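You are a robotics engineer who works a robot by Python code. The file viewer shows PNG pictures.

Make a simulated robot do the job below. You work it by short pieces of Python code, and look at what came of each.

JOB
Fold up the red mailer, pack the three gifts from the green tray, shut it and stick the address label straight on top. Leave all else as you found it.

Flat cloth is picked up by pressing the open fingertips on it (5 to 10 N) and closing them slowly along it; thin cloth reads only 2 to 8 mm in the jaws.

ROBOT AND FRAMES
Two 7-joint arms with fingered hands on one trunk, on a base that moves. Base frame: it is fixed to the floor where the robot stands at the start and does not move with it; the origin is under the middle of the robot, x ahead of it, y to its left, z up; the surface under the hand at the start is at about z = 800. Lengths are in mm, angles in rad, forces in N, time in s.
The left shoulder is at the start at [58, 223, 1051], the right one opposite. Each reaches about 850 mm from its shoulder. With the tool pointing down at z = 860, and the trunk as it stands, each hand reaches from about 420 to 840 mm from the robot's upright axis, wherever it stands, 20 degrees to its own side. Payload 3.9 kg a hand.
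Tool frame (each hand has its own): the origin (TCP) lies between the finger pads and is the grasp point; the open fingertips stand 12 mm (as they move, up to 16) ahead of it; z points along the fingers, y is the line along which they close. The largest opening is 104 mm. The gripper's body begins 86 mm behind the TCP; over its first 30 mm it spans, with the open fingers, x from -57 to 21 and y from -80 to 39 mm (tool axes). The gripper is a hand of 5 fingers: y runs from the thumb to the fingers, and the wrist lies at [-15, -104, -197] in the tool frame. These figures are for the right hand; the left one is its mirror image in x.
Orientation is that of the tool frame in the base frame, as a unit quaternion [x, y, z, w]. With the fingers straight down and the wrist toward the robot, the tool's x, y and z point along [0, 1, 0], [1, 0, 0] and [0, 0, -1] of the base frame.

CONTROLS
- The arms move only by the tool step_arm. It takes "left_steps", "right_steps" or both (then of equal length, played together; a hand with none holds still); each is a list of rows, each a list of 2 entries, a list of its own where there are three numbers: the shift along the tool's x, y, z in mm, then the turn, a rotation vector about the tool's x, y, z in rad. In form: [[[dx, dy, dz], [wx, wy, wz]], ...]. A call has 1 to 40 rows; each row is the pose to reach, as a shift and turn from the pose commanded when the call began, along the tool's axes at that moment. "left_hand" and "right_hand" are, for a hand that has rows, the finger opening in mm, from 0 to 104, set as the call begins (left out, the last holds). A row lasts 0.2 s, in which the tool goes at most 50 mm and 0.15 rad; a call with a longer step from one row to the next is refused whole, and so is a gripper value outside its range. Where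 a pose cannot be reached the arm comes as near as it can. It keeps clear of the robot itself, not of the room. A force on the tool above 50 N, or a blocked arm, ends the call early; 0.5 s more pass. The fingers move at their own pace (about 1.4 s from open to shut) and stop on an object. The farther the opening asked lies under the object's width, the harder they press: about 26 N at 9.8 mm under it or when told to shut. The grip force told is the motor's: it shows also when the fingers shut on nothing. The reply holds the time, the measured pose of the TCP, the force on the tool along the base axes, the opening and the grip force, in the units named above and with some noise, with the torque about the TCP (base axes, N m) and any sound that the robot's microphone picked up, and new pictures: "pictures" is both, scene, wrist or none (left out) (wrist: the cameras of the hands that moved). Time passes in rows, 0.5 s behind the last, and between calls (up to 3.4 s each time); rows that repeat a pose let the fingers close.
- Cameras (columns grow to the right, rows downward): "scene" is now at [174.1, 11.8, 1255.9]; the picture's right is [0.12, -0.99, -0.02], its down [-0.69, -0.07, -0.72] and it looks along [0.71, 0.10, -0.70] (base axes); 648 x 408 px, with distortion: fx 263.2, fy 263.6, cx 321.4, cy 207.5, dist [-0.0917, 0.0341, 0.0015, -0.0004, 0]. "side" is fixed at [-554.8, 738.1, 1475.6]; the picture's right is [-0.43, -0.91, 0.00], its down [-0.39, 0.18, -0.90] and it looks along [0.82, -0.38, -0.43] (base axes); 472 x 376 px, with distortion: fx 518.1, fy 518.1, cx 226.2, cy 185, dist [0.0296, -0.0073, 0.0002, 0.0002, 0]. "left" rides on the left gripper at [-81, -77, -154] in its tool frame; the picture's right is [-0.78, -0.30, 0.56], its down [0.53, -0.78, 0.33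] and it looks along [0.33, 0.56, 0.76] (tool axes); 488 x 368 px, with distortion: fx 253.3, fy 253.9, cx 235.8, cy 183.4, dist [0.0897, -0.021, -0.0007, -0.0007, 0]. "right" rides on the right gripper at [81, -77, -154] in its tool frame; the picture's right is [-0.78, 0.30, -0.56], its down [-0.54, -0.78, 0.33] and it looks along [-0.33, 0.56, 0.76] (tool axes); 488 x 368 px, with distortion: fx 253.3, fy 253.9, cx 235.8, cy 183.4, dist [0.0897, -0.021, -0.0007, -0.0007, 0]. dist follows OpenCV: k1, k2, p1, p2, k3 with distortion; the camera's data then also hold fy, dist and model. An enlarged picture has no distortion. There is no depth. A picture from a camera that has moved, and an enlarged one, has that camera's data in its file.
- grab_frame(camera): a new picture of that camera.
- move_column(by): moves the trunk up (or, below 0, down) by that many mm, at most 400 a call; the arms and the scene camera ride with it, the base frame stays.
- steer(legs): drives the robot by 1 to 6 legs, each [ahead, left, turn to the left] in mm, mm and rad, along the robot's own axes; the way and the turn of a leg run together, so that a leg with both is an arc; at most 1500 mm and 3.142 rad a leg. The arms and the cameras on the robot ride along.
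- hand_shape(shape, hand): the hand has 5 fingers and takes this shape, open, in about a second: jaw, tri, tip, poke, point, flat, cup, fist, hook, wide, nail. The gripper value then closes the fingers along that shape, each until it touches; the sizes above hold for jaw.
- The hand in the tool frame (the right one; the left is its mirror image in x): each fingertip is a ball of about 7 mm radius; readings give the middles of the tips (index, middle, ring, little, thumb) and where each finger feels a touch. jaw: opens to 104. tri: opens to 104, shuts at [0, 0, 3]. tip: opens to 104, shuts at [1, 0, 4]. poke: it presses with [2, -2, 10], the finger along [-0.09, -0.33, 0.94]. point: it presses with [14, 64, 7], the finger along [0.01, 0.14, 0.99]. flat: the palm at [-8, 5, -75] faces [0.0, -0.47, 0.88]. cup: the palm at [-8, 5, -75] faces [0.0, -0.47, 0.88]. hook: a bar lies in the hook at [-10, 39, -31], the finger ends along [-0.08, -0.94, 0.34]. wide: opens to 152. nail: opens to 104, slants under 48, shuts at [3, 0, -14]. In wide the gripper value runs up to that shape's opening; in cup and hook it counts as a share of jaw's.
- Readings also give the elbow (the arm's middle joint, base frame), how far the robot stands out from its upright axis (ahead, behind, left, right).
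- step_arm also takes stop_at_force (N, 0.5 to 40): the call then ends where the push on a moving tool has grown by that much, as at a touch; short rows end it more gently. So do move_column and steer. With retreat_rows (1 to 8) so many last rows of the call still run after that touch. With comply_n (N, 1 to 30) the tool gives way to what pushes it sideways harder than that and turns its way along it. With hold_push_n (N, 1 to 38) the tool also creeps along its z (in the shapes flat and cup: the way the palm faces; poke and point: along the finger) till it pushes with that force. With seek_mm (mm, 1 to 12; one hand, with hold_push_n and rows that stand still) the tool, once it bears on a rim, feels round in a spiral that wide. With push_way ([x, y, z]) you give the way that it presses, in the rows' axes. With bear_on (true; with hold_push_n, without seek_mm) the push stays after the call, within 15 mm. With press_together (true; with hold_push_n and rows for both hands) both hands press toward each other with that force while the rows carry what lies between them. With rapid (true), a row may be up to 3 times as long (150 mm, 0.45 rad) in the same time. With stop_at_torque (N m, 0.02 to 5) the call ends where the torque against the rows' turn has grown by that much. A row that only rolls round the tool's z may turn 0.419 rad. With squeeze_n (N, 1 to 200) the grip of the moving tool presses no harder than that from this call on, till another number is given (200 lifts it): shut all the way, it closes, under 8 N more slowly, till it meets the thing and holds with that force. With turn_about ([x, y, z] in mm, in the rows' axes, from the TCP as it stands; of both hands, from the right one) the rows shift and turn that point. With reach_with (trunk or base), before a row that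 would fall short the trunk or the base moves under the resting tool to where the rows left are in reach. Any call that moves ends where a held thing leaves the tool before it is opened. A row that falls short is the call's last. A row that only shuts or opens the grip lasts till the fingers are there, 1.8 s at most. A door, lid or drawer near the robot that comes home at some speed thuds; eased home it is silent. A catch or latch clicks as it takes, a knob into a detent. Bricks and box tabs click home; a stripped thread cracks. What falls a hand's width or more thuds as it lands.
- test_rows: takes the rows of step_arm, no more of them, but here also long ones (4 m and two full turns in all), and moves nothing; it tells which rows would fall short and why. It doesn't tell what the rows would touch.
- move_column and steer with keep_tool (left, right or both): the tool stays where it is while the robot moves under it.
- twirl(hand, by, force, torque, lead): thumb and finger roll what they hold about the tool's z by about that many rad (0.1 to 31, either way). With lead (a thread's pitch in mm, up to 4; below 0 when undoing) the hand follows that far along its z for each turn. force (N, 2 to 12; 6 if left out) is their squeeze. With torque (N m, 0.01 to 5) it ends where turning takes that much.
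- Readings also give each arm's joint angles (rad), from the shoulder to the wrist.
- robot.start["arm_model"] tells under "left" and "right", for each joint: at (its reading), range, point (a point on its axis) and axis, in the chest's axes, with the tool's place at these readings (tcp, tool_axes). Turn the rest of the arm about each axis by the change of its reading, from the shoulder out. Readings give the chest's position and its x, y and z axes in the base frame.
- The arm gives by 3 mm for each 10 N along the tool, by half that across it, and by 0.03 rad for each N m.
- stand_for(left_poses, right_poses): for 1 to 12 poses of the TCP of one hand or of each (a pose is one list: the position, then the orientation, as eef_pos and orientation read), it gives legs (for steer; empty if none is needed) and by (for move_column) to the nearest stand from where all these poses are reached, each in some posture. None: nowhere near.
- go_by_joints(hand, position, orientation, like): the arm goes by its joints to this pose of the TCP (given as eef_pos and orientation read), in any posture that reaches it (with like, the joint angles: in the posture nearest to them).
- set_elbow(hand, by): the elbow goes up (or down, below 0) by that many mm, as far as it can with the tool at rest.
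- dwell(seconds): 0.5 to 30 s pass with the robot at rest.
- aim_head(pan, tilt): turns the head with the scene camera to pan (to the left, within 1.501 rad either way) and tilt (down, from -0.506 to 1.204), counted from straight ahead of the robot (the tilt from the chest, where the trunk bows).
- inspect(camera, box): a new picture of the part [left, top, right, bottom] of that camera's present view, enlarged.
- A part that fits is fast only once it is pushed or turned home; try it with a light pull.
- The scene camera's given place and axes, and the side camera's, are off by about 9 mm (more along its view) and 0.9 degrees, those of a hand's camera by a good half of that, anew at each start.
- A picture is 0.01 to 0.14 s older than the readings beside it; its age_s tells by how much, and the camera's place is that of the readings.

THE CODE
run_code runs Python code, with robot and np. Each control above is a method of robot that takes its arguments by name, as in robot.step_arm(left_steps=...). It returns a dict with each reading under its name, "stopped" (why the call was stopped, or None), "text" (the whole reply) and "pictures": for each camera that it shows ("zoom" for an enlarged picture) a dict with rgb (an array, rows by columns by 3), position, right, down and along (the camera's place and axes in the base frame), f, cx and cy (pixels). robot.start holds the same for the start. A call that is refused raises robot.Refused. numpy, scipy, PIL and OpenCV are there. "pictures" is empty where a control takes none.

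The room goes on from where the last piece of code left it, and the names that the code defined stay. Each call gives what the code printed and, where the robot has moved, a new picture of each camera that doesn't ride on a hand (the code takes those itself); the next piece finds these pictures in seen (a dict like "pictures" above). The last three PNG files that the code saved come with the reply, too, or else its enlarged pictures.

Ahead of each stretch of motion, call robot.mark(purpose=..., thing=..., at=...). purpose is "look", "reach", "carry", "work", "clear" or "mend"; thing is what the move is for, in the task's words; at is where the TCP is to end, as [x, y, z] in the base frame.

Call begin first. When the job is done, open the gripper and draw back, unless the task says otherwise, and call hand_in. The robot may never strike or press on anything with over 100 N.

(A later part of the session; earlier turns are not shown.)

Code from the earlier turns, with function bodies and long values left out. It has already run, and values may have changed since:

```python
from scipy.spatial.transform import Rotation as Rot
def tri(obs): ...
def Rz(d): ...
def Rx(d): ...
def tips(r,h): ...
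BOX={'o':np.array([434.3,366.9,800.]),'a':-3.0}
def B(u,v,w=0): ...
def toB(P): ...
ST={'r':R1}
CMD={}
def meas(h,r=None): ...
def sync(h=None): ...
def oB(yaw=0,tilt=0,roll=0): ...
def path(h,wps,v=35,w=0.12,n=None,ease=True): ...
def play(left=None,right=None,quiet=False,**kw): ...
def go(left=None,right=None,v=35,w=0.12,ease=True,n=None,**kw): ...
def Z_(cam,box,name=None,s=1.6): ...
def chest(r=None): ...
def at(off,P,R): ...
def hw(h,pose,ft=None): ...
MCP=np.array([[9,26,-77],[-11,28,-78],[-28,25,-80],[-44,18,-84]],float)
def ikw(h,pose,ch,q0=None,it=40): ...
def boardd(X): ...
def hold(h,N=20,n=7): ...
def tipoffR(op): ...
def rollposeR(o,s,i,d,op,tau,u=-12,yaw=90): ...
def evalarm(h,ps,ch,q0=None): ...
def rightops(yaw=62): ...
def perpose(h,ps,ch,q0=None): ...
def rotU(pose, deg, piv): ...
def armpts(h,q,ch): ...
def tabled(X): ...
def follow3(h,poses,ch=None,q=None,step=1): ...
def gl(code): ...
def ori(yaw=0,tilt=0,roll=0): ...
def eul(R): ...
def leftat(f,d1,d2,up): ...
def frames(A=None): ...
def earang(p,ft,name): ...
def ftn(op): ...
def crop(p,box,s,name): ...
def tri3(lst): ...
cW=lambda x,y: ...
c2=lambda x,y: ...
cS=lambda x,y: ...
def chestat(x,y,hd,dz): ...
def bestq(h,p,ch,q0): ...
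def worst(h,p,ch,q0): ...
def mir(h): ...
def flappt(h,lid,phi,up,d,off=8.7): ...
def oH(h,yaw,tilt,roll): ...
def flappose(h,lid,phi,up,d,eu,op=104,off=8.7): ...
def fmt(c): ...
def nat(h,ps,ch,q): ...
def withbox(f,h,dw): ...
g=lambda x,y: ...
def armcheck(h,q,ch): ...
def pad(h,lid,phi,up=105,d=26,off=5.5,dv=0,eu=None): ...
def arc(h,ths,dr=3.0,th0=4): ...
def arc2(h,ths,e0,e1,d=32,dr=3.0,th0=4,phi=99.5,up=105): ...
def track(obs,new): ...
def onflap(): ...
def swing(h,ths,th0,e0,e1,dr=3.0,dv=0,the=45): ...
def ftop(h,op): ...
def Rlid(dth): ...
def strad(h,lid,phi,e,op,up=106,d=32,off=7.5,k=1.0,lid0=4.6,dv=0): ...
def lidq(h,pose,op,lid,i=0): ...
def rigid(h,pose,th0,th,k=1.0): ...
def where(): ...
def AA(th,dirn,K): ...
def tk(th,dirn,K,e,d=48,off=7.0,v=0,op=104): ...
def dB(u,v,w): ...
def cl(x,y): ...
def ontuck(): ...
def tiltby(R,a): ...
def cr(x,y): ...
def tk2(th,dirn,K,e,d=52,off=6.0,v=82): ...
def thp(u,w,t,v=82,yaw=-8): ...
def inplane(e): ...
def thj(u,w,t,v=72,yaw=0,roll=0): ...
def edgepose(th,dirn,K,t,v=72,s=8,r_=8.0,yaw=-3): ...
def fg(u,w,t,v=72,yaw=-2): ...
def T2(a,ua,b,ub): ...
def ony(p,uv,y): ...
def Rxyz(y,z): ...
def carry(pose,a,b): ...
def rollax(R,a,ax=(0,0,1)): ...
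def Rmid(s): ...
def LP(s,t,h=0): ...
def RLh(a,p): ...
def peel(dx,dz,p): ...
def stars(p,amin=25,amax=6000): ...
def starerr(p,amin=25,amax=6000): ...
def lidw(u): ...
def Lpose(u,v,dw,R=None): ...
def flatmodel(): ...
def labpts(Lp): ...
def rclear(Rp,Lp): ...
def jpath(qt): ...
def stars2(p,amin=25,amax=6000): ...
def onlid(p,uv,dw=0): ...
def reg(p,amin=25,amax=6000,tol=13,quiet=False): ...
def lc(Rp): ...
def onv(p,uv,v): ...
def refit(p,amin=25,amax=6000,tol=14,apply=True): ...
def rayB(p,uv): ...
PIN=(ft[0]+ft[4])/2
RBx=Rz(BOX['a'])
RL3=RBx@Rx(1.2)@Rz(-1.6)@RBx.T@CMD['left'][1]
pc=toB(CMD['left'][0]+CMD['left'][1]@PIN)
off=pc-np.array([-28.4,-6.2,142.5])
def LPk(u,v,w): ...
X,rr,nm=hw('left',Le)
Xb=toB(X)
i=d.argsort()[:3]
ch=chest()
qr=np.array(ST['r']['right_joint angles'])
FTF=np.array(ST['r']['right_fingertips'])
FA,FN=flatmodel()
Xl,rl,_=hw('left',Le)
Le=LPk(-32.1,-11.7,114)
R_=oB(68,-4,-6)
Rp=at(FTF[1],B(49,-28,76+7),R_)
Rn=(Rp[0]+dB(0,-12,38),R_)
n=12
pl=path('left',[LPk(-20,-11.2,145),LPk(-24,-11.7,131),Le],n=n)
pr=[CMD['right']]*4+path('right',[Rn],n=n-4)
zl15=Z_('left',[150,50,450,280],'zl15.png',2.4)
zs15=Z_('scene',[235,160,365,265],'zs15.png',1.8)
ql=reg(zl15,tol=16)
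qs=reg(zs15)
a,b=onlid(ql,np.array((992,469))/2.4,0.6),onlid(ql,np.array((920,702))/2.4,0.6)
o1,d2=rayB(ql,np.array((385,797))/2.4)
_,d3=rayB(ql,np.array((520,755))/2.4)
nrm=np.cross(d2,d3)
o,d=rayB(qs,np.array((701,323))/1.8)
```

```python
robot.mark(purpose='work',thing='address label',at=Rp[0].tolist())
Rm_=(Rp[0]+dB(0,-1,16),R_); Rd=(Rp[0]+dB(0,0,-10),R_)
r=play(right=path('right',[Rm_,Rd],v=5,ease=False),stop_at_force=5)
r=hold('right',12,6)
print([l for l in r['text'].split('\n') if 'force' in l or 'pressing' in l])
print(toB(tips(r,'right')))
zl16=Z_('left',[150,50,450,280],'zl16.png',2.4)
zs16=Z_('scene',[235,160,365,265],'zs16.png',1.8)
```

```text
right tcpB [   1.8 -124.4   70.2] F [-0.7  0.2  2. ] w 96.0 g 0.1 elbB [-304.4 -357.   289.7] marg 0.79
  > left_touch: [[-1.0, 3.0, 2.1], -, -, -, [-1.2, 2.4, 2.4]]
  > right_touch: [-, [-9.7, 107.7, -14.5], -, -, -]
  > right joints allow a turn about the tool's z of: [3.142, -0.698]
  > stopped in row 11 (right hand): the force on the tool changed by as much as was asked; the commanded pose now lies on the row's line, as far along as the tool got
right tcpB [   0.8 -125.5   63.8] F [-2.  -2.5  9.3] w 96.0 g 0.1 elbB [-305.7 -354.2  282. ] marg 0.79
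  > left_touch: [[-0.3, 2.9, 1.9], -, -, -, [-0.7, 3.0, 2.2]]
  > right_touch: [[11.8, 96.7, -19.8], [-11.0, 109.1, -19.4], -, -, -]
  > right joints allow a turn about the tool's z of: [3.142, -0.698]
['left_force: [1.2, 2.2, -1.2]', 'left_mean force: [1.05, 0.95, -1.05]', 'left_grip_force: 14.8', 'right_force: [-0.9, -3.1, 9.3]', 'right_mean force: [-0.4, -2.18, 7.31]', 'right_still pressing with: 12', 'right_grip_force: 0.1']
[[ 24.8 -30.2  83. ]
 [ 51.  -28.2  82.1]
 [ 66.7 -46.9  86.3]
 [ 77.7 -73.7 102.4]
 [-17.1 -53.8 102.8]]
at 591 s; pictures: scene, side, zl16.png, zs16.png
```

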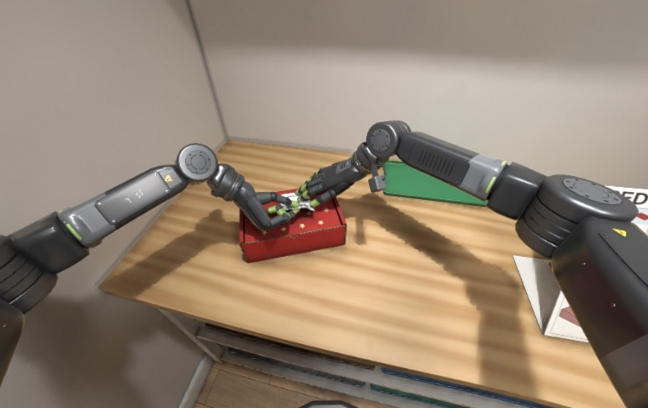

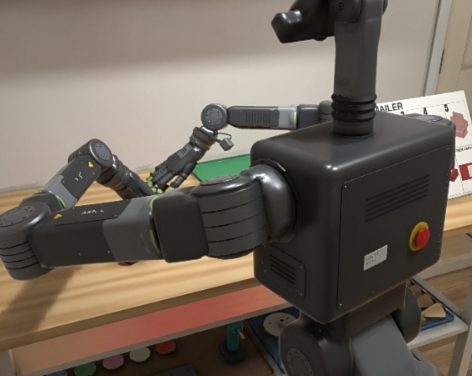

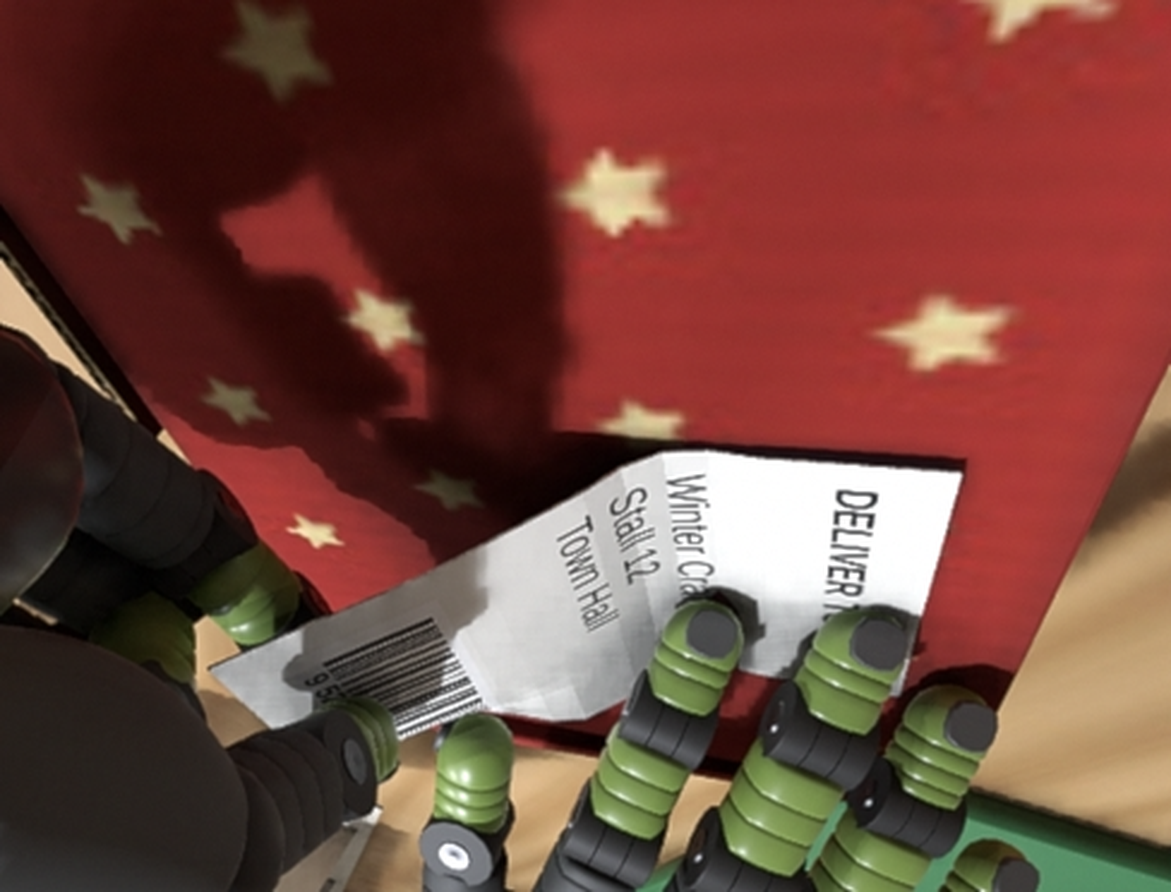

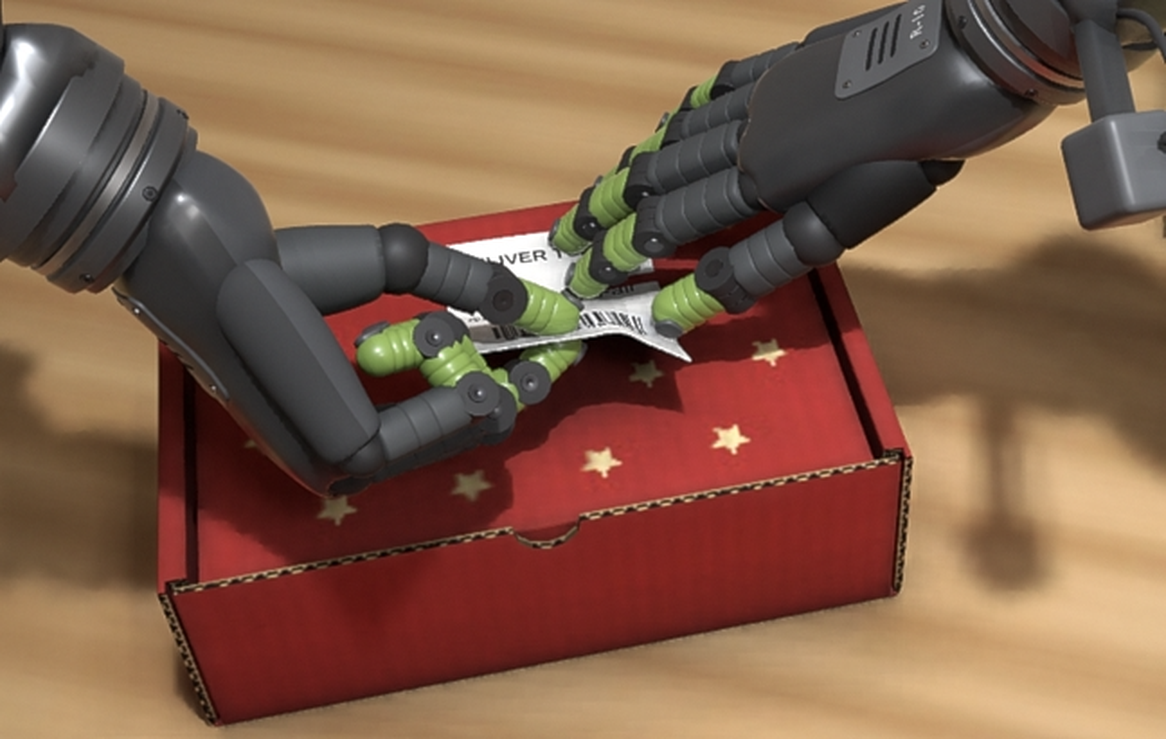

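```python
ql=reg(zl16,tol=16)
a,b=onlid(ql,np.array((964,472))/2.4,1.2),onlid(ql,np.array((899,693))/2.4,0.6); print(a,b,'w %.1f yaw %.2f'%(np.linalg.norm(a-b),np.degrees(np.arctan2(b[0]-a[0],a[1]-b[1]))))
L1=(Le[0]+dB(2,0,0),Le[1])
robot.mark(purpose='clear',thing='address label',at=L1[0].tolist())
r=play(left=[L1]*4,left_hand=14)
print([l for l in r['text'].split('\n') if 'force' in l or 'pressing' in l]); print(np.array(r['left_fingertips']))
zl17=Z_('left',[150,50,450,280],'zl17.png',2.4)
zs17=Z_('scene',[262,180,332,228],'zs17.png',1.8)
```

```text
9 stars; shift [ 0.9 -5.3  0.8] rot [ 0.2  0.1 -0.1] res [0.2 0.2 0.2 0.3 0.2 0.4 1.8 0.9 0.3]
[61.6 18.9 77.3] [ 61.8 -54.   76.8] w 73.0 yaw 0.16
left tcpB [-28.4 -11.6 120. ] F [-0.3  0.4  1.3] w 11.0 g 0.0 elbB [-207.4  402.8  251.6] marg 0.92
  > left_touch: [[-2.1, 5.5, 2.4], -, -, -, -]
  > right_touch: [[12.5, 94.7, -16.9], [-10.1, 106.8, -15.9], -, -, -]
  > left joints allow a turn about the tool's z of: [1.571, -6.283]
['left_force: [-0.4, 0.3, 1.3]', 'left_mean force: [-0.07, 0.29, 0.24]', 'left_grip_force: 0.0', 'right_force: [-0.2, -1.2, 12.6]', 'right_mean force: [-0.25, -1.36, 12.04]', 'right_still pressing with: 12', 'right_grip_force: 0.0']
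[[ -1.3  12.8   3.5]
 [  7.6  -1.9 -59. ]
 [ 25.5  -4.3 -65.8]
 [ 37.1  -5.6 -70.6]
 [ -0.8  -6.4   2.2]]
at 594 s; pictures: scene, side, zl17.png, zs17.png
```

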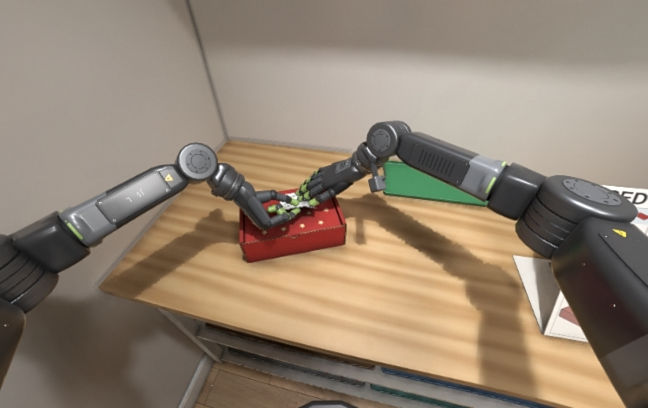

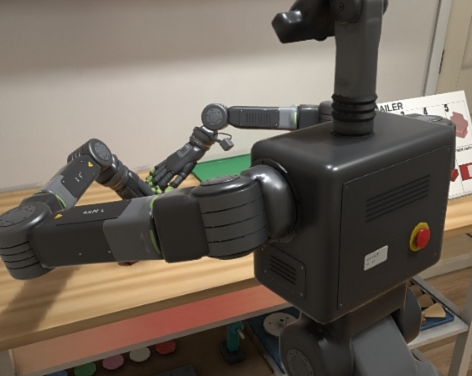

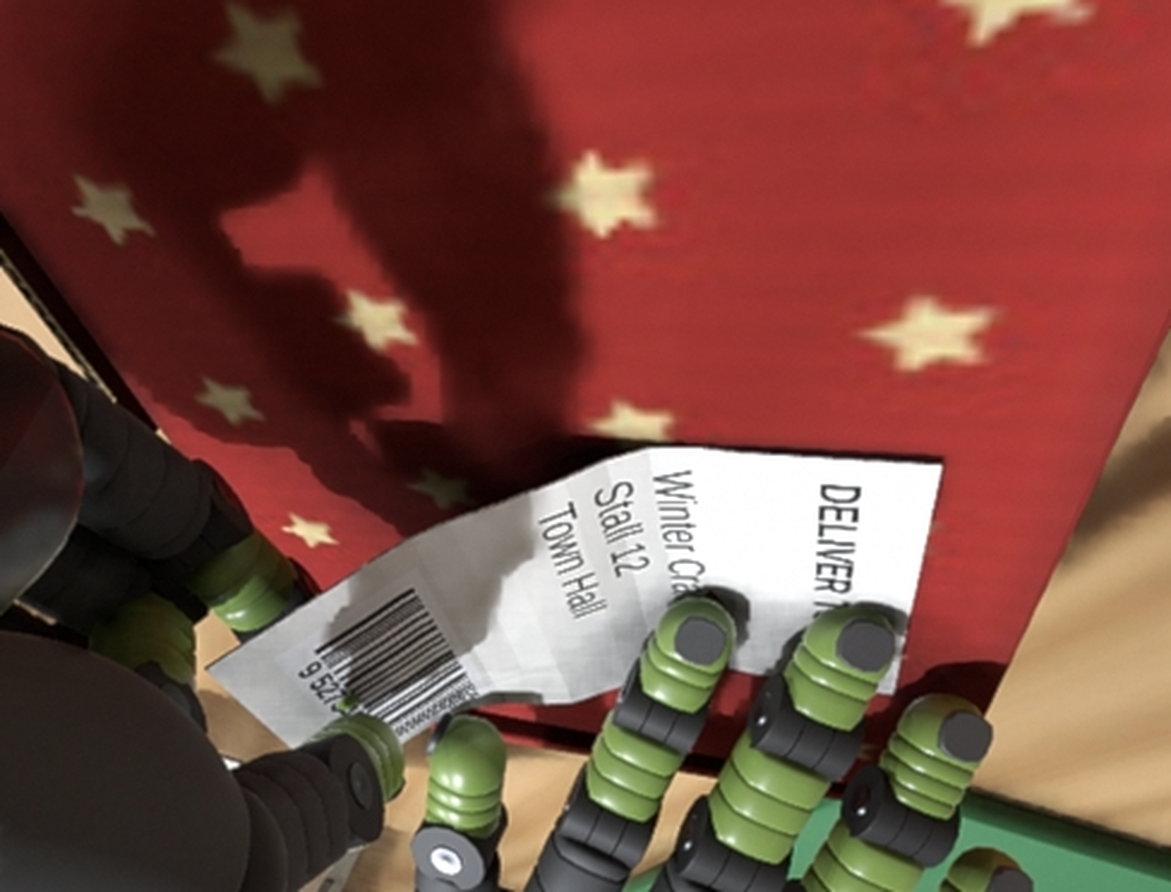

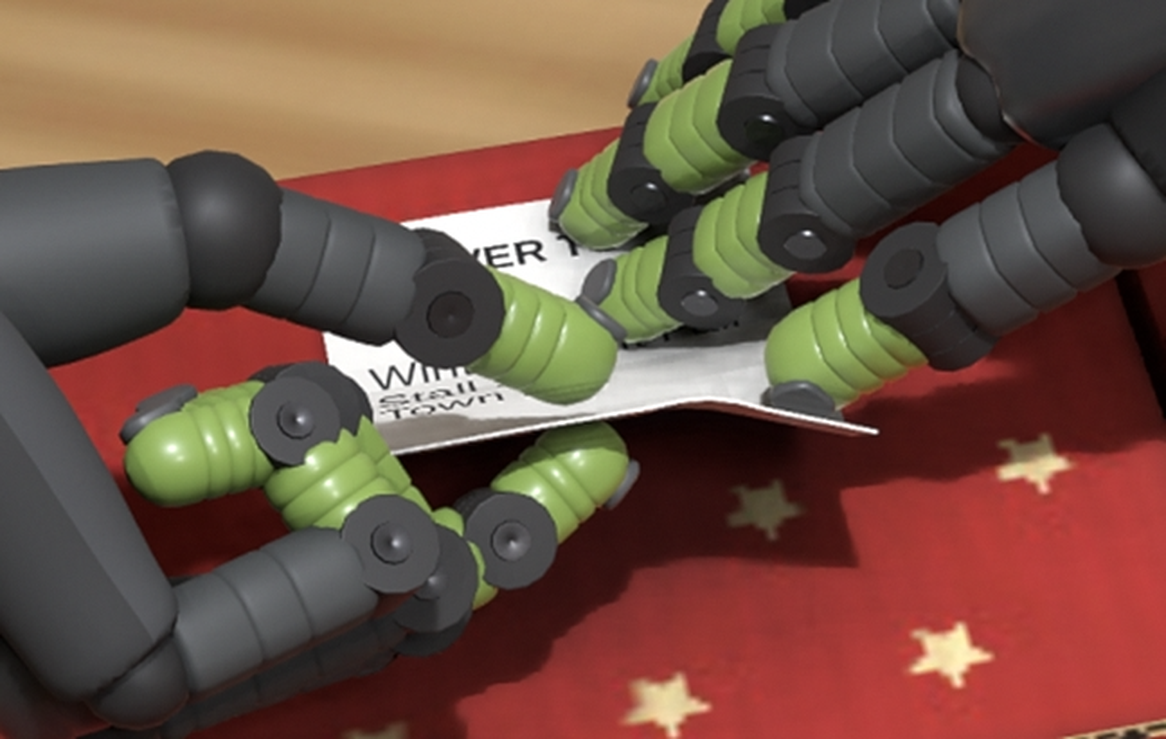

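```python
L2=(L1[0]+dB(-26,4,4),L1[1])
robot.mark(purpose='clear',thing='address label',at=L2[0].tolist())
r=play(left=path('left',[L2],v=4,ease=False),stop_at_force=4)
print([l for l in r['text'].split('\n') if 'force' in l or 'pressing' in l]); print(np.array(r['left_fingertips']))
zl18=Z_('left',[150,50,480,300],'zl18.png',2.4)
zs18=Z_('scene',[250,175,340,238],'zs18.png',1.8)
```

```text
left tcpB [-31.6 -11.9 119.1] F [-0.7  0.6  0.3] w 13.2 g 0.1 elbB [-211.7  403.6  253.3] marg 0.92
  > left_touch: [[-2.2, 5.5, 1.1], -, -, -, -]
  > right_touch: [-, [-9.9, 107.0, -16.7], -, -, -]
  > left joints allow a turn about the tool's z of: [1.571, -6.283]
  > stopped in row 3 (left hand): the force on the tool changed by as much as was asked; the commanded pose now lies on the row's line, as far along as the tool got
['left_force: [-0.9, 0.3, 0.3]', 'left_grip_force: 0.1', 'right_force: [-0.4, -0.9, 12.8]', 'right_still pressing with: 12', 'right_grip_force: 0.0', "stopped in row 3 (left hand): the force on the tool changed by as much as was asked; the commanded pose now lies on the row's line, as far along as the tool got"]
[[ -0.9  10.8   1.9]
 [  7.6  -1.9 -59. ]
 [ 25.5  -4.3 -65.8]
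 [ 37.1  -5.6 -70.6]
 [ -0.8  -6.4   2.2]]
at 595 s; pictures: scene, side, zl18.png, zs18.png
```

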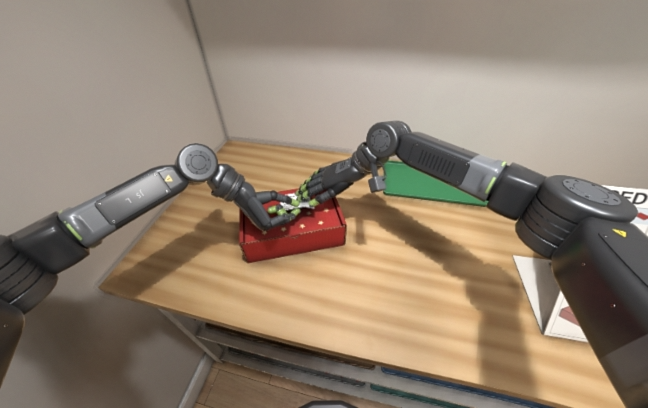

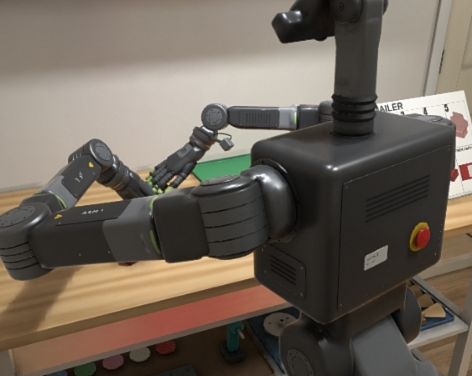

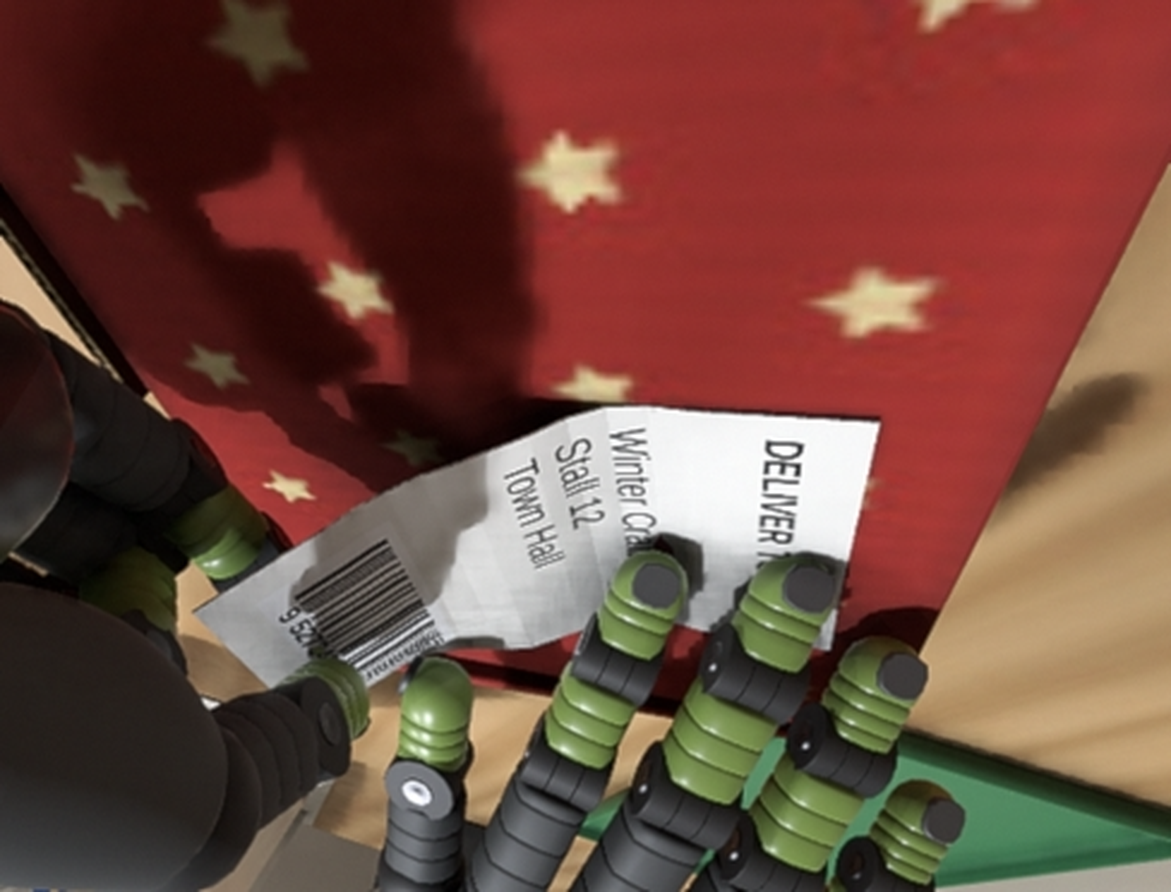

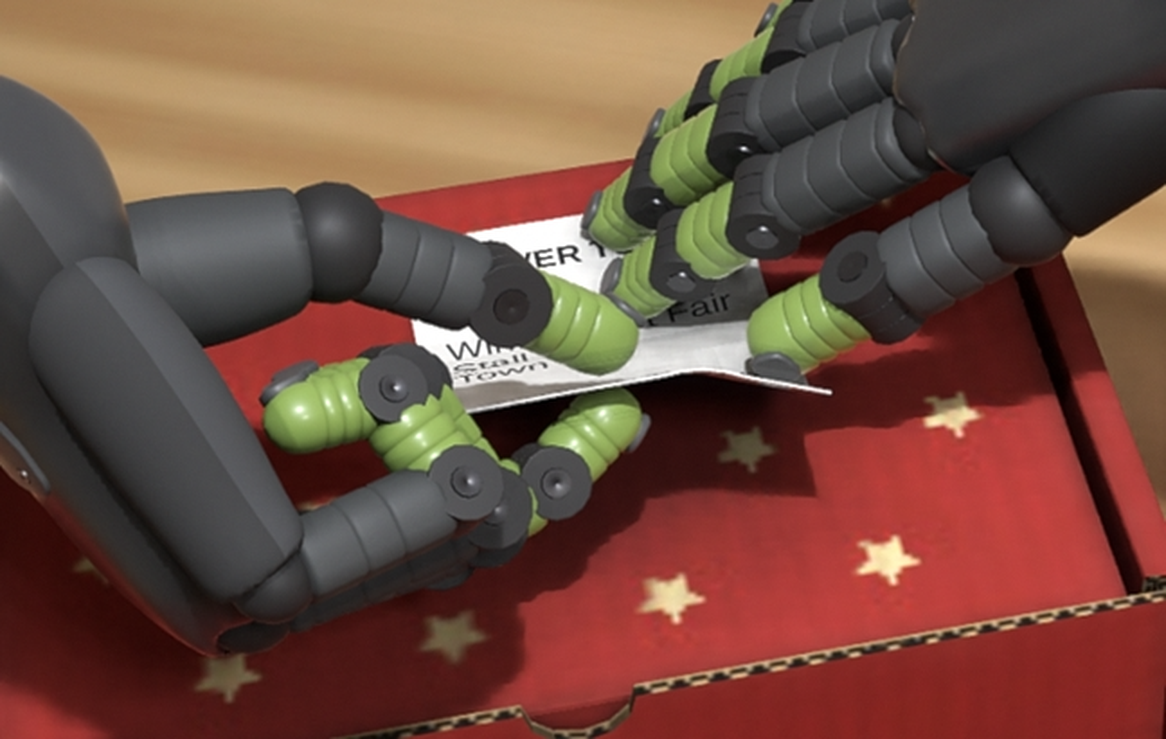

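```python
P_=CMD['left'][0]; La=(P_+dB(0,1,6),L1[1]); Lb=(P_+dB(-10,5,9),L1[1]); L2=(P_+dB(-26,16,9),L1[1])
robot.mark(purpose='clear',thing='address label',at=L2[0].tolist())
r=play(left=path('left',[La,Lb,L2],v=4,ease=False),stop_at_force=4)
print([l for l in r['text'].split('\n') if 'force' in l or 'pressing' in l]); print(np.array(r['left_fingertips']))
zl19=Z_('left',[150,50,480,300],'zl19.png',2.4)
zs19=Z_('scene',[250,175,340,238],'zs19.png',1.8)
```

```text
left tcpB [-29.   -9.7 125.5] F [-0.4  0.1 -0.7] w 13.0 g 0.1 elbB [-208.4  400.8  254.2] marg 0.91
  > left_touch: [[-1.5, 4.9, 1.7], -, -, -, -]
  > right_touch: [-, [-10.0, 106.1, -14.7], -, -, -]
  > left joints allow a turn about the tool's z of: [1.571, -6.283]
  > stopped in row 4 (left hand): the force on the tool changed by as much as was asked; the commanded pose now lies on the row's line, as far along as the tool got
['left_force: [-0.4, -0.1, -0.7]', 'left_grip_force: 0.1', 'right_force: [-1.1, 0.7, 12.8]', 'right_still pressing with: 12', 'right_grip_force: 0.0', "stopped in row 4 (left hand): the force on the tool changed by as much as was asked; the commanded pose now lies on the row's line, as far along as the tool got"]
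[[ -0.9  10.8   1.9]
 [  7.6  -1.9 -59. ]
 [ 25.5  -4.3 -65.8]
 [ 37.1  -5.6 -70.6]
 [ -0.8  -6.4   2.2]]
at 596 s; pictures: scene, side, zl19.png, zs19.png
```

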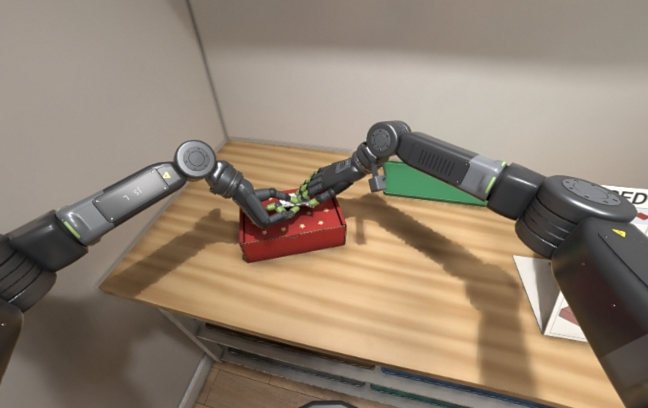

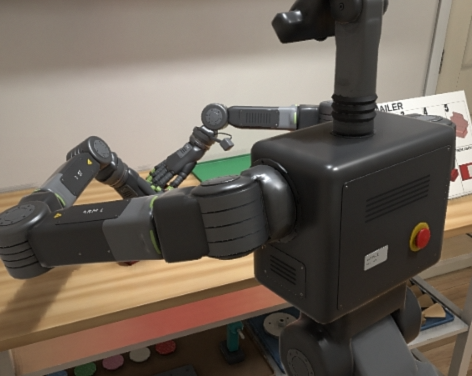

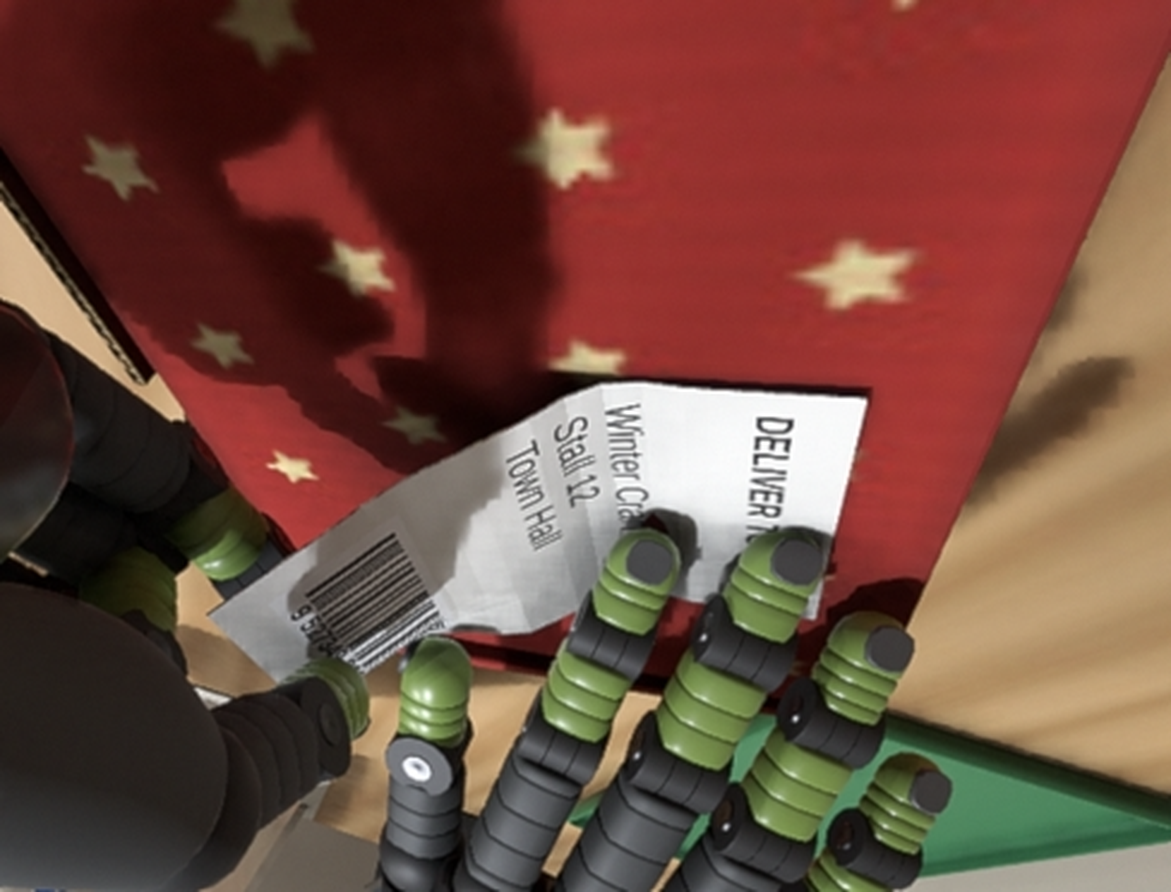

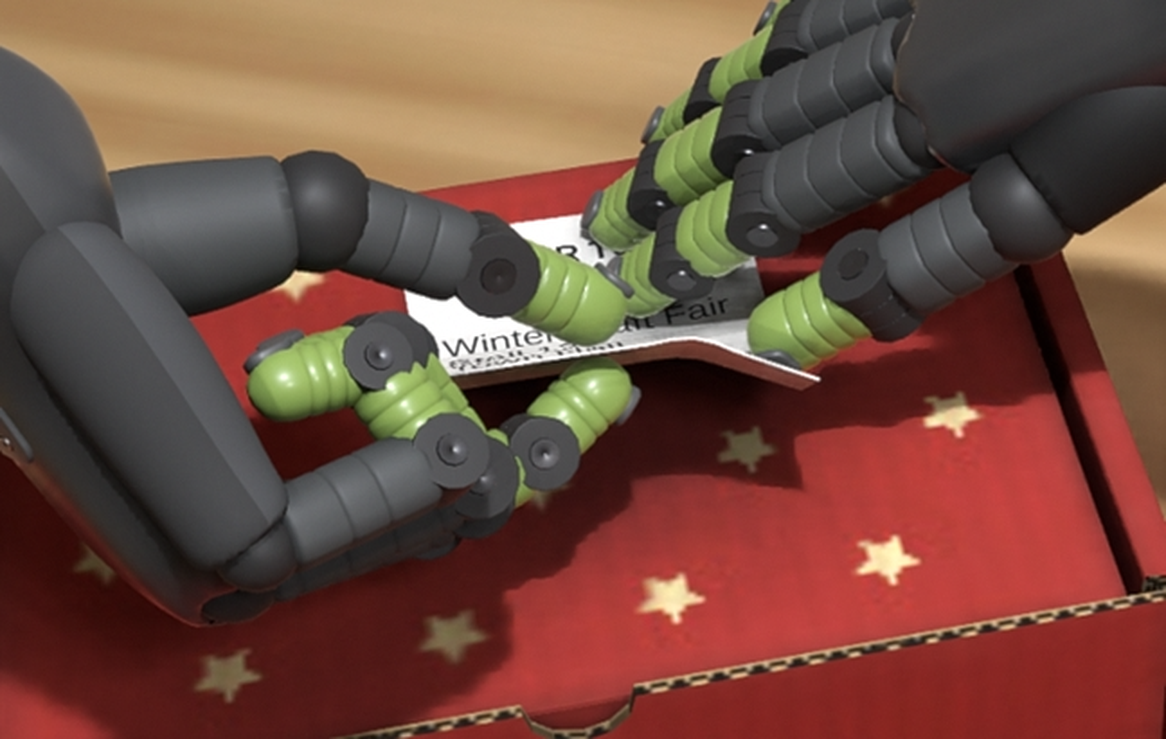

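```python
robot.mark(purpose='work',thing='address label',at=CMD['right'][0].tolist())
r=hold('right',20,6)
print([l for l in r['text'].split('\n') if 'force' in l or 'pressing' in l]); print(toB(tips(r,'right'))[[0,1,2,4]])
sync('left'); P_=CMD['left'][0]; L2=(P_+dB(-24,-2,0),L1[1])
robot.mark(purpose='clear',thing='address label',at=L2[0].tolist())
r=play(left=path('left',[L2],v=2.5,ease=False),stop_at_force=9)
print([l for l in r['text'].split('\n') if 'force' in l or 'pressing' in l]); print(np.array(r['left_fingertips']))
zl20=Z_('left',[150,50,480,300],'zl20.png',2.4)
zs20=Z_('scene',[250,175,340,238],'zs20.png',1.8)
```

```text
right tcpB [   1.9 -122.6   61.9] F [-3.  -1.6 17. ] w 0.0 g 0.1 elbB [-307.9 -355.2  279.1] marg 0.80
  > left_touch: [[-1.8, 5.2, 2.0], -, -, -, -]
  > right_touch: [-, [-11.3, 108.4, -18.3], -, -, -]
  > right joints allow a turn about the tool's z of: [2.967, -0.698]
['left_force: [1.1, 1.2, -0.7]', 'left_mean force: [0.26, 0.46, -0.19]', 'left_grip_force: 0.1', 'right_force: [-2.2, -2.6, 17.0]', 'right_mean force: [-2.09, -2.03, 15.75]', 'right_still pressing with: 20', 'right_grip_force: 0.1']
[[ 24.9 -26.2  84.3]
 [ 51.3 -25.8  81.3]
 [ 67.  -44.5  87.9]
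 [-17.1 -52.2 102.6]]
left tcpB [-54.9 -12.  126. ] F [ 0.2  0.8 -0.2] w 16.5 g 0.1 elbB [-216.9  411.4  257. ] marg 0.84
  > right_touch: [-, [-10.5, 106.8, -16.0], -, -, -]
  > left joints allow a turn about the tool's z of: [1.571, -4.712]
['left_force: [-0.1, 0.8, -0.2]', 'left_grip_force: 0.1', 'right_force: [-0.4, -0.7, 20.0]', 'right_still pressing with: 20', 'right_grip_force: 0.1']
[[ -0.8  14.    3.5]
 [  8.6  -4.3 -46.6]
 [ 24.5  -6.5 -54.2]
 [ 36.2  -7.9 -61.8]
 [ -1.1 -15.7   2.1]]
at 601 s; pictures: scene, side, zl20.png, zs20.png
```

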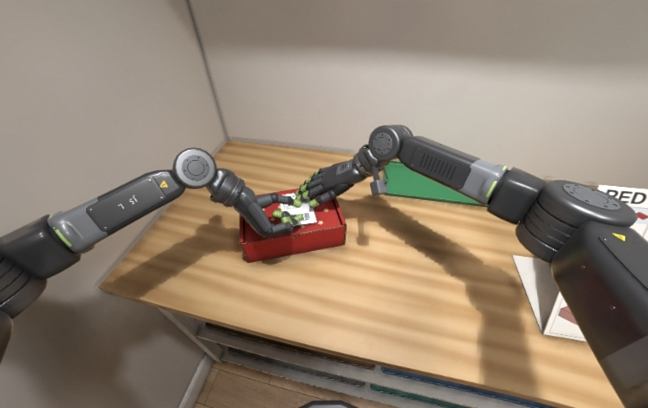

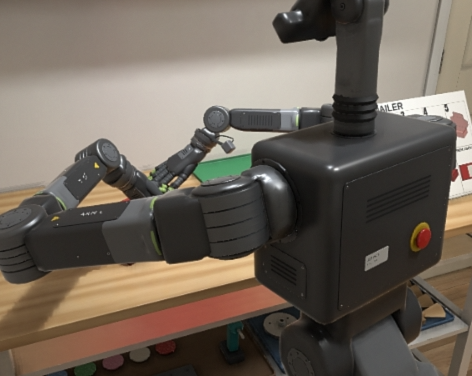

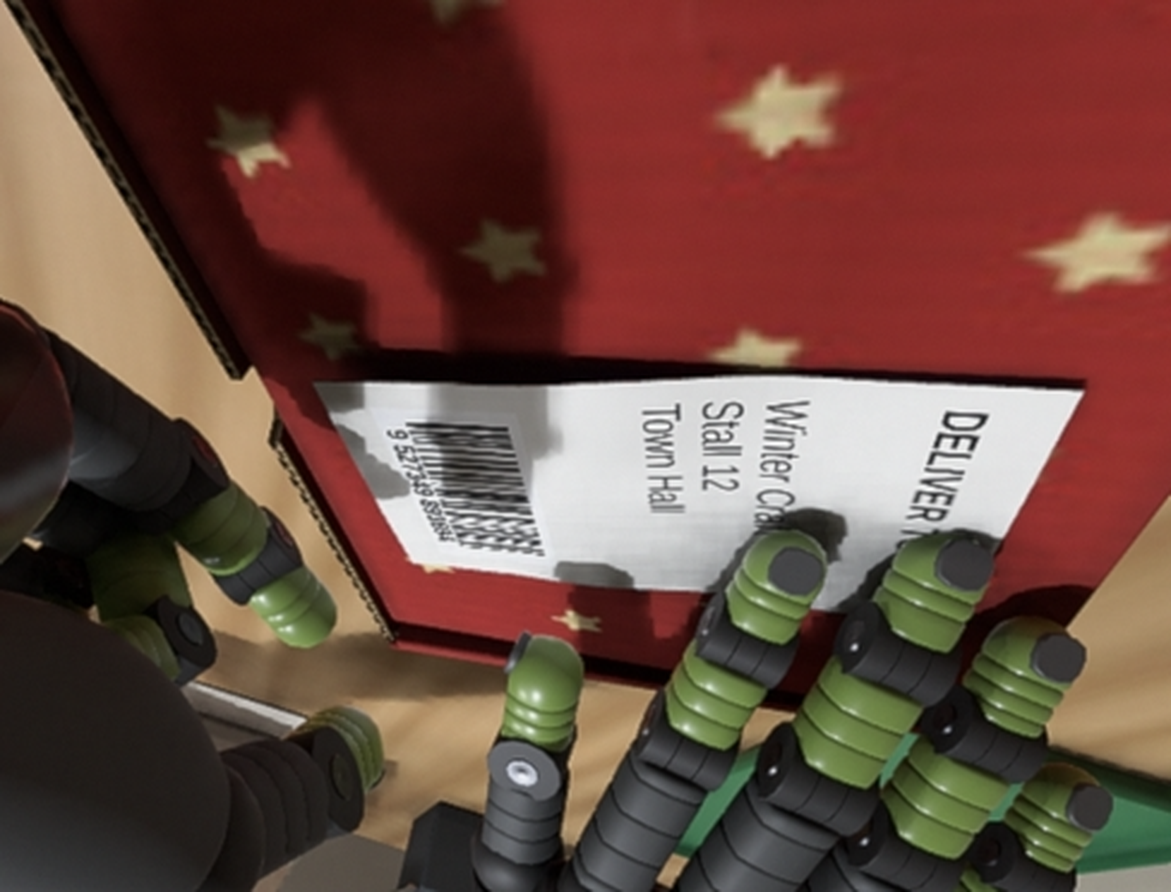

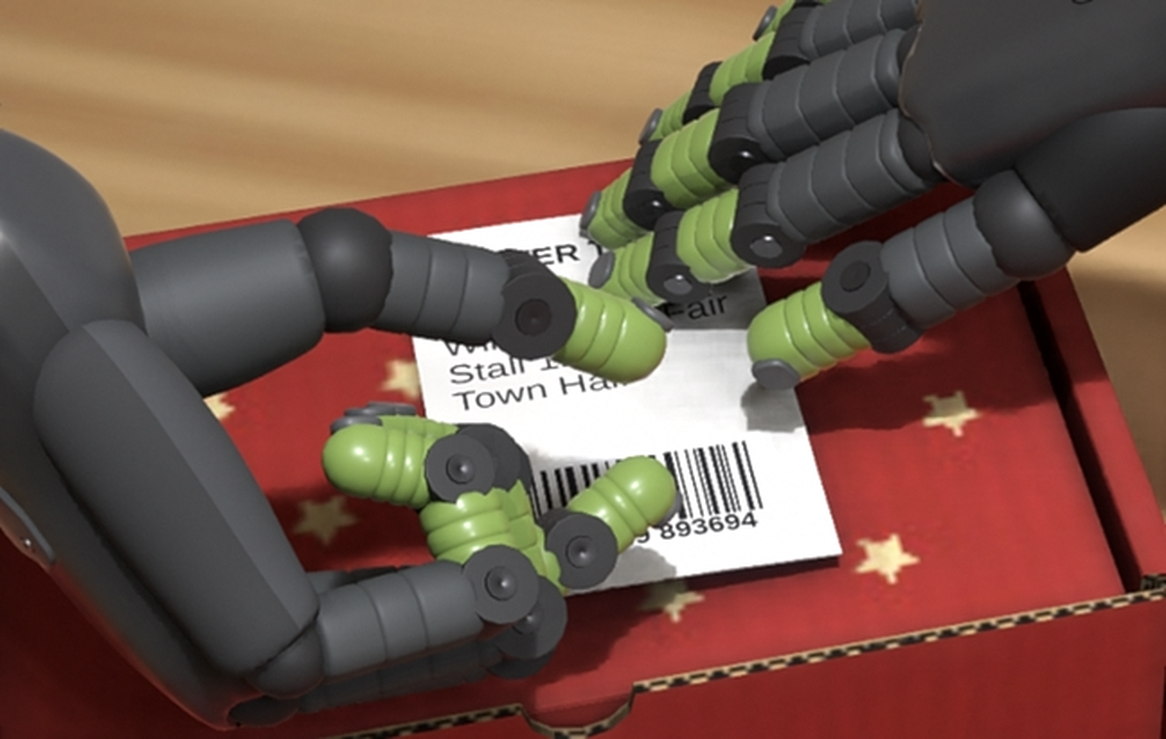

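```python
refit(zs20,apply=False)
ql=reg(zl20,tol=16); qs=reg(zs20)
a,b=onlid(ql,np.array((1084,388))/2.4,1.5),onlid(ql,np.array((1000,545))/2.4,0.6); print(a,b,'yaw %.2f'%(np.degrees(np.arctan2(b[0]-a[0],a[1]-b[1]))))
X,e=tri([(ql,np.array((409,560))/2.4),(qs,np.array((842,553))/1.8)]); print('NR',toB(X),e)
for dw in (2,4,6): print(dw,'NL',onlid(ql,np.array((314,382))/2.4,dw))
print('shadow',[onlid(ql,np.array(c)/2.4) for c in ((1086,380),(800,371),(380,347))])
print('scene',[onlid(qs,np.array(c)/1.8,1) for c in ((430,235),(580,214),(413,338),(426,418),(757,270),(790,390))])
print(toB(tips(ST['r'],'right')))
```

```text
3 stars, box moved [-0.83, 0.38, -0.09] res 0.2
6 stars; shift [ 0.4 -4.9  1.3] rot [ 0.1  0.3 -0. ] res [0.4 0.2 0.2 1.4 1.3 0.6]
3 stars; shift [ 0.9  0.4 -1.2] rot [ 0.1  0.1 -0.1] res [0.1 0.1 0.1]
[60.9 20.2 77.6] [ 61.6 -25.   76.7] yaw 0.93
NR [-53.7 -56.4  78. ] [0.2542486430771187, 0.25424864307715195]
2 NL [-58.8  10.6  74.5]
4 NL [-57.3  13.2  76.6]
6 NL [-55.7  15.9  78.6]
shadow [array([61.3, 20.1, 76.1]), array([26.3, 19. , 75.1]), array([-42.8,  19.9,  73. ])]
scene [array([61.3, 13.2, 77.1]), array([ 60.4, -20.4,  77.1]), array([30.2, 20.5, 76.2]), array([ 6.1, 20.5, 75.5]), array([ 33.9, -55.7,  76.3]), array([ -3.2, -55.8,  75.2])]
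[[ 24.8 -25.5  86. ]
 [ 50.4 -26.8  82.4]
 [ 66.8 -43.8  89.8]
 [ 77.6 -71.2 105.1]
 [-17.3 -51.7 103.7]]
at 601 s; pictures: none, as the robot has not moved
```

```python
ch=chest(); qr=np.array(ST['r']['right_joint angles']); qlj=np.array(ST['r']['left_joint angles'])
FTF=np.array([[12,96.2,-24.1],[-11.1,106.1,-19.2],[-33.4,96.4,-24.7],[-55.4,75,-37.3],[39.3,56.9,-46.9]]); FA,FN=flatmodel()
for dl in ((10,95,30),(30,110,40),(40,120,60)):
    Lx=(CMD['left'][0]+dB(*dl),CMD['left'][1]); q=qlj
    for p in path('left',[Lx],v=15): q,m=ikw('left',p,ch,q,20)
    X,rr=armpts('left',q,ch); print(dl,'m %.2f wall %.0f'%(m,(878-X[:,1]-rr).min()))
Lx=(CMD['left'][0]+dB(30,110,40),CMD['left'][1]); Xl,rl,_=hw('left',Lx)
for yaw,tl in ((20,20),(28,20),(35,20),(28,14)):
    q=qr; o=[]
    R_=oB(yaw,tl,0); prev=CMD['right']; sv=CMD['right']
    for u in (50,11.5,-27):
        Rp=at(FTF[1],B(u,-14,lidw(u)+7),R_)
        for p in path('right',[Rp],v=10): q,m=ikw('right',p,ch,q,20)
        CMD['right']=Rp; Xa,ra=armpts('right',q,ch); Xr=FA[:,:3]@Rp[1].T+Rp[0]
        o.append('m %.2f b %.0f t %.0f self %.0f hand %.0f'%(m,(boardd(Xa)-ra).min(),min((tabled(Xa)-ra).min(),(Xr[:,2]-FA[:,3]-800).min()),armcheck('right',q,ch),((np.linalg.norm(Xr[:,None]-Xl,axis=2)-rl).min(1)-FA[:,3]).min()))
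    CMD['right']=sv
    print((yaw,tl),' | '.join(o),np.round(q,2).tolist(),toB(FTF@R_.T+Rp[0]).round(1).tolist())
```

```text
(10, 95, 30) m 0.80 wall 48
(30, 110, 40) m 0.73 wall 49
(40, 120, 60) m 0.67 wall 50
(20, 20) m 0.75 b 51 t 76 self 51 hand 88 | m 0.61 b 43 t 75 self 43 hand 92 | m 0.47 b 39 t 73 self 39 hand 100 [0.98, 0.54, -1.39, 2.04, 0.17, -1.06, 1.06] [[-45.2, 4.0, 81.7], [-27.0, -14.0, 80.5], [-29.7, -38.7, 82.3], [-45.1, -67.7, 86.9], [-96.6, 14.3, 89.7]]
(28, 20) m 0.79 b 44 t 76 self 44 hand 96 | m 0.64 b 38 t 75 self 38 hand 100 | m 0.50 b 38 t 73 self 38 hand 104 [0.99, 0.61, -1.36, 2.01, 0.32, -0.87, 0.87] [[-47.5, 1.2, 81.7], [-27.0, -14.0, 80.5], [-26.2, -38.9, 82.3], [-37.5, -69.7, 86.9], [-99.8, 4.3, 89.7]]
(35, 20) m 0.85 b 42 t 76 self 42 hand 103 | m 0.70 b 38 t 75 self 38 hand 103 | m 0.55 b 41 t 73 self 41 hand 107 [1.02, 0.66, -1.35, 1.96, 0.51, -0.71, 0.67] [[-49.2, -1.4, 81.7], [-27.0, -14.0, 80.5], [-23.2, -38.6, 82.3], [-30.6, -70.6, 86.9], [-101.5, -4.7, 89.7]]
(28, 14) m 0.80 b 51 t 76 self 51 hand 92 | m 0.64 b 43 t 75 self 43 hand 97 | m 0.50 b 40 t 73 self 40 hand 101 [1.16, 0.6, -1.46, 2.01, 0.48, -0.94, 0.91] [[-47.4, 1.3, 82.8], [-27.0, -14.0, 80.5], [-26.0, -38.7, 83.5], [-36.7, -69.3, 90.5], [-98.7, 4.9, 95.5]]
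at 601 s; pictures: none, as the robot has not moved
```

```python
RF=oB(25,21,0)
def Fp(u,v,dw): return at(FTF[1],B(u,v,lidw(u)+7+dw),RF)
robot.mark(purpose='clear',thing='address label',at=Lx[0].tolist())
r=go(left=[(CMD['left'][0]+dB(2,30,12),CMD['left'][1]),Lx],v=22,quiet=True)
sync('right')
robot.mark(purpose='work',thing='address label',at=Fp(50,-13,0)[0].tolist())
up=(CMD['right'][0]+dB(0,0,22),CMD['right'][1])
r=go(right=[up,Fp(50,-13,26)],v=16,w=0.11)
print(toB(tips(r,'right')), np.array(r['right_fingertips'])-FTF, np.degrees(Rot.from_matrix(meas('right')[1]@RF.T).as_rotvec()))
zl21=Z_('left',[130,30,480,300],'zl21.png',2.4)
zs21=Z_('scene',[235,160,365,265],'zs21.png',1.8)
```

```text
right tcpB [-40.8 -46.7  33.7] F [ 0.3  0.4 -0.1] w 0.0 g 0.0 elbB [-350.2 -375.1  199.5] marg 0.74
  > right_touch: [-, [-9.9, 105.0, -14.1], -, -, -]
  > right joints allow a turn about the tool's z of: [1.745, -0.524]
[[ 30.4   2.6  86.9]
 [ 50.4 -13.6  84. ]
 [ 49.4 -39.3  86.9]
 [ 36.6 -69.2  93.5]
 [-21.5   8.3  93.6]] [[ 0.6  1.2 -2.3]
 [ 0.7  1.  -0.2]
 [ 0.   0.   0. ]
 [ 0.   0.   0. ]
 [ 0.   0.   0. ]] [-4.5  1.  -0.2]
at 606 s; pictures: scene, side, zl21.png, zs21.png
```

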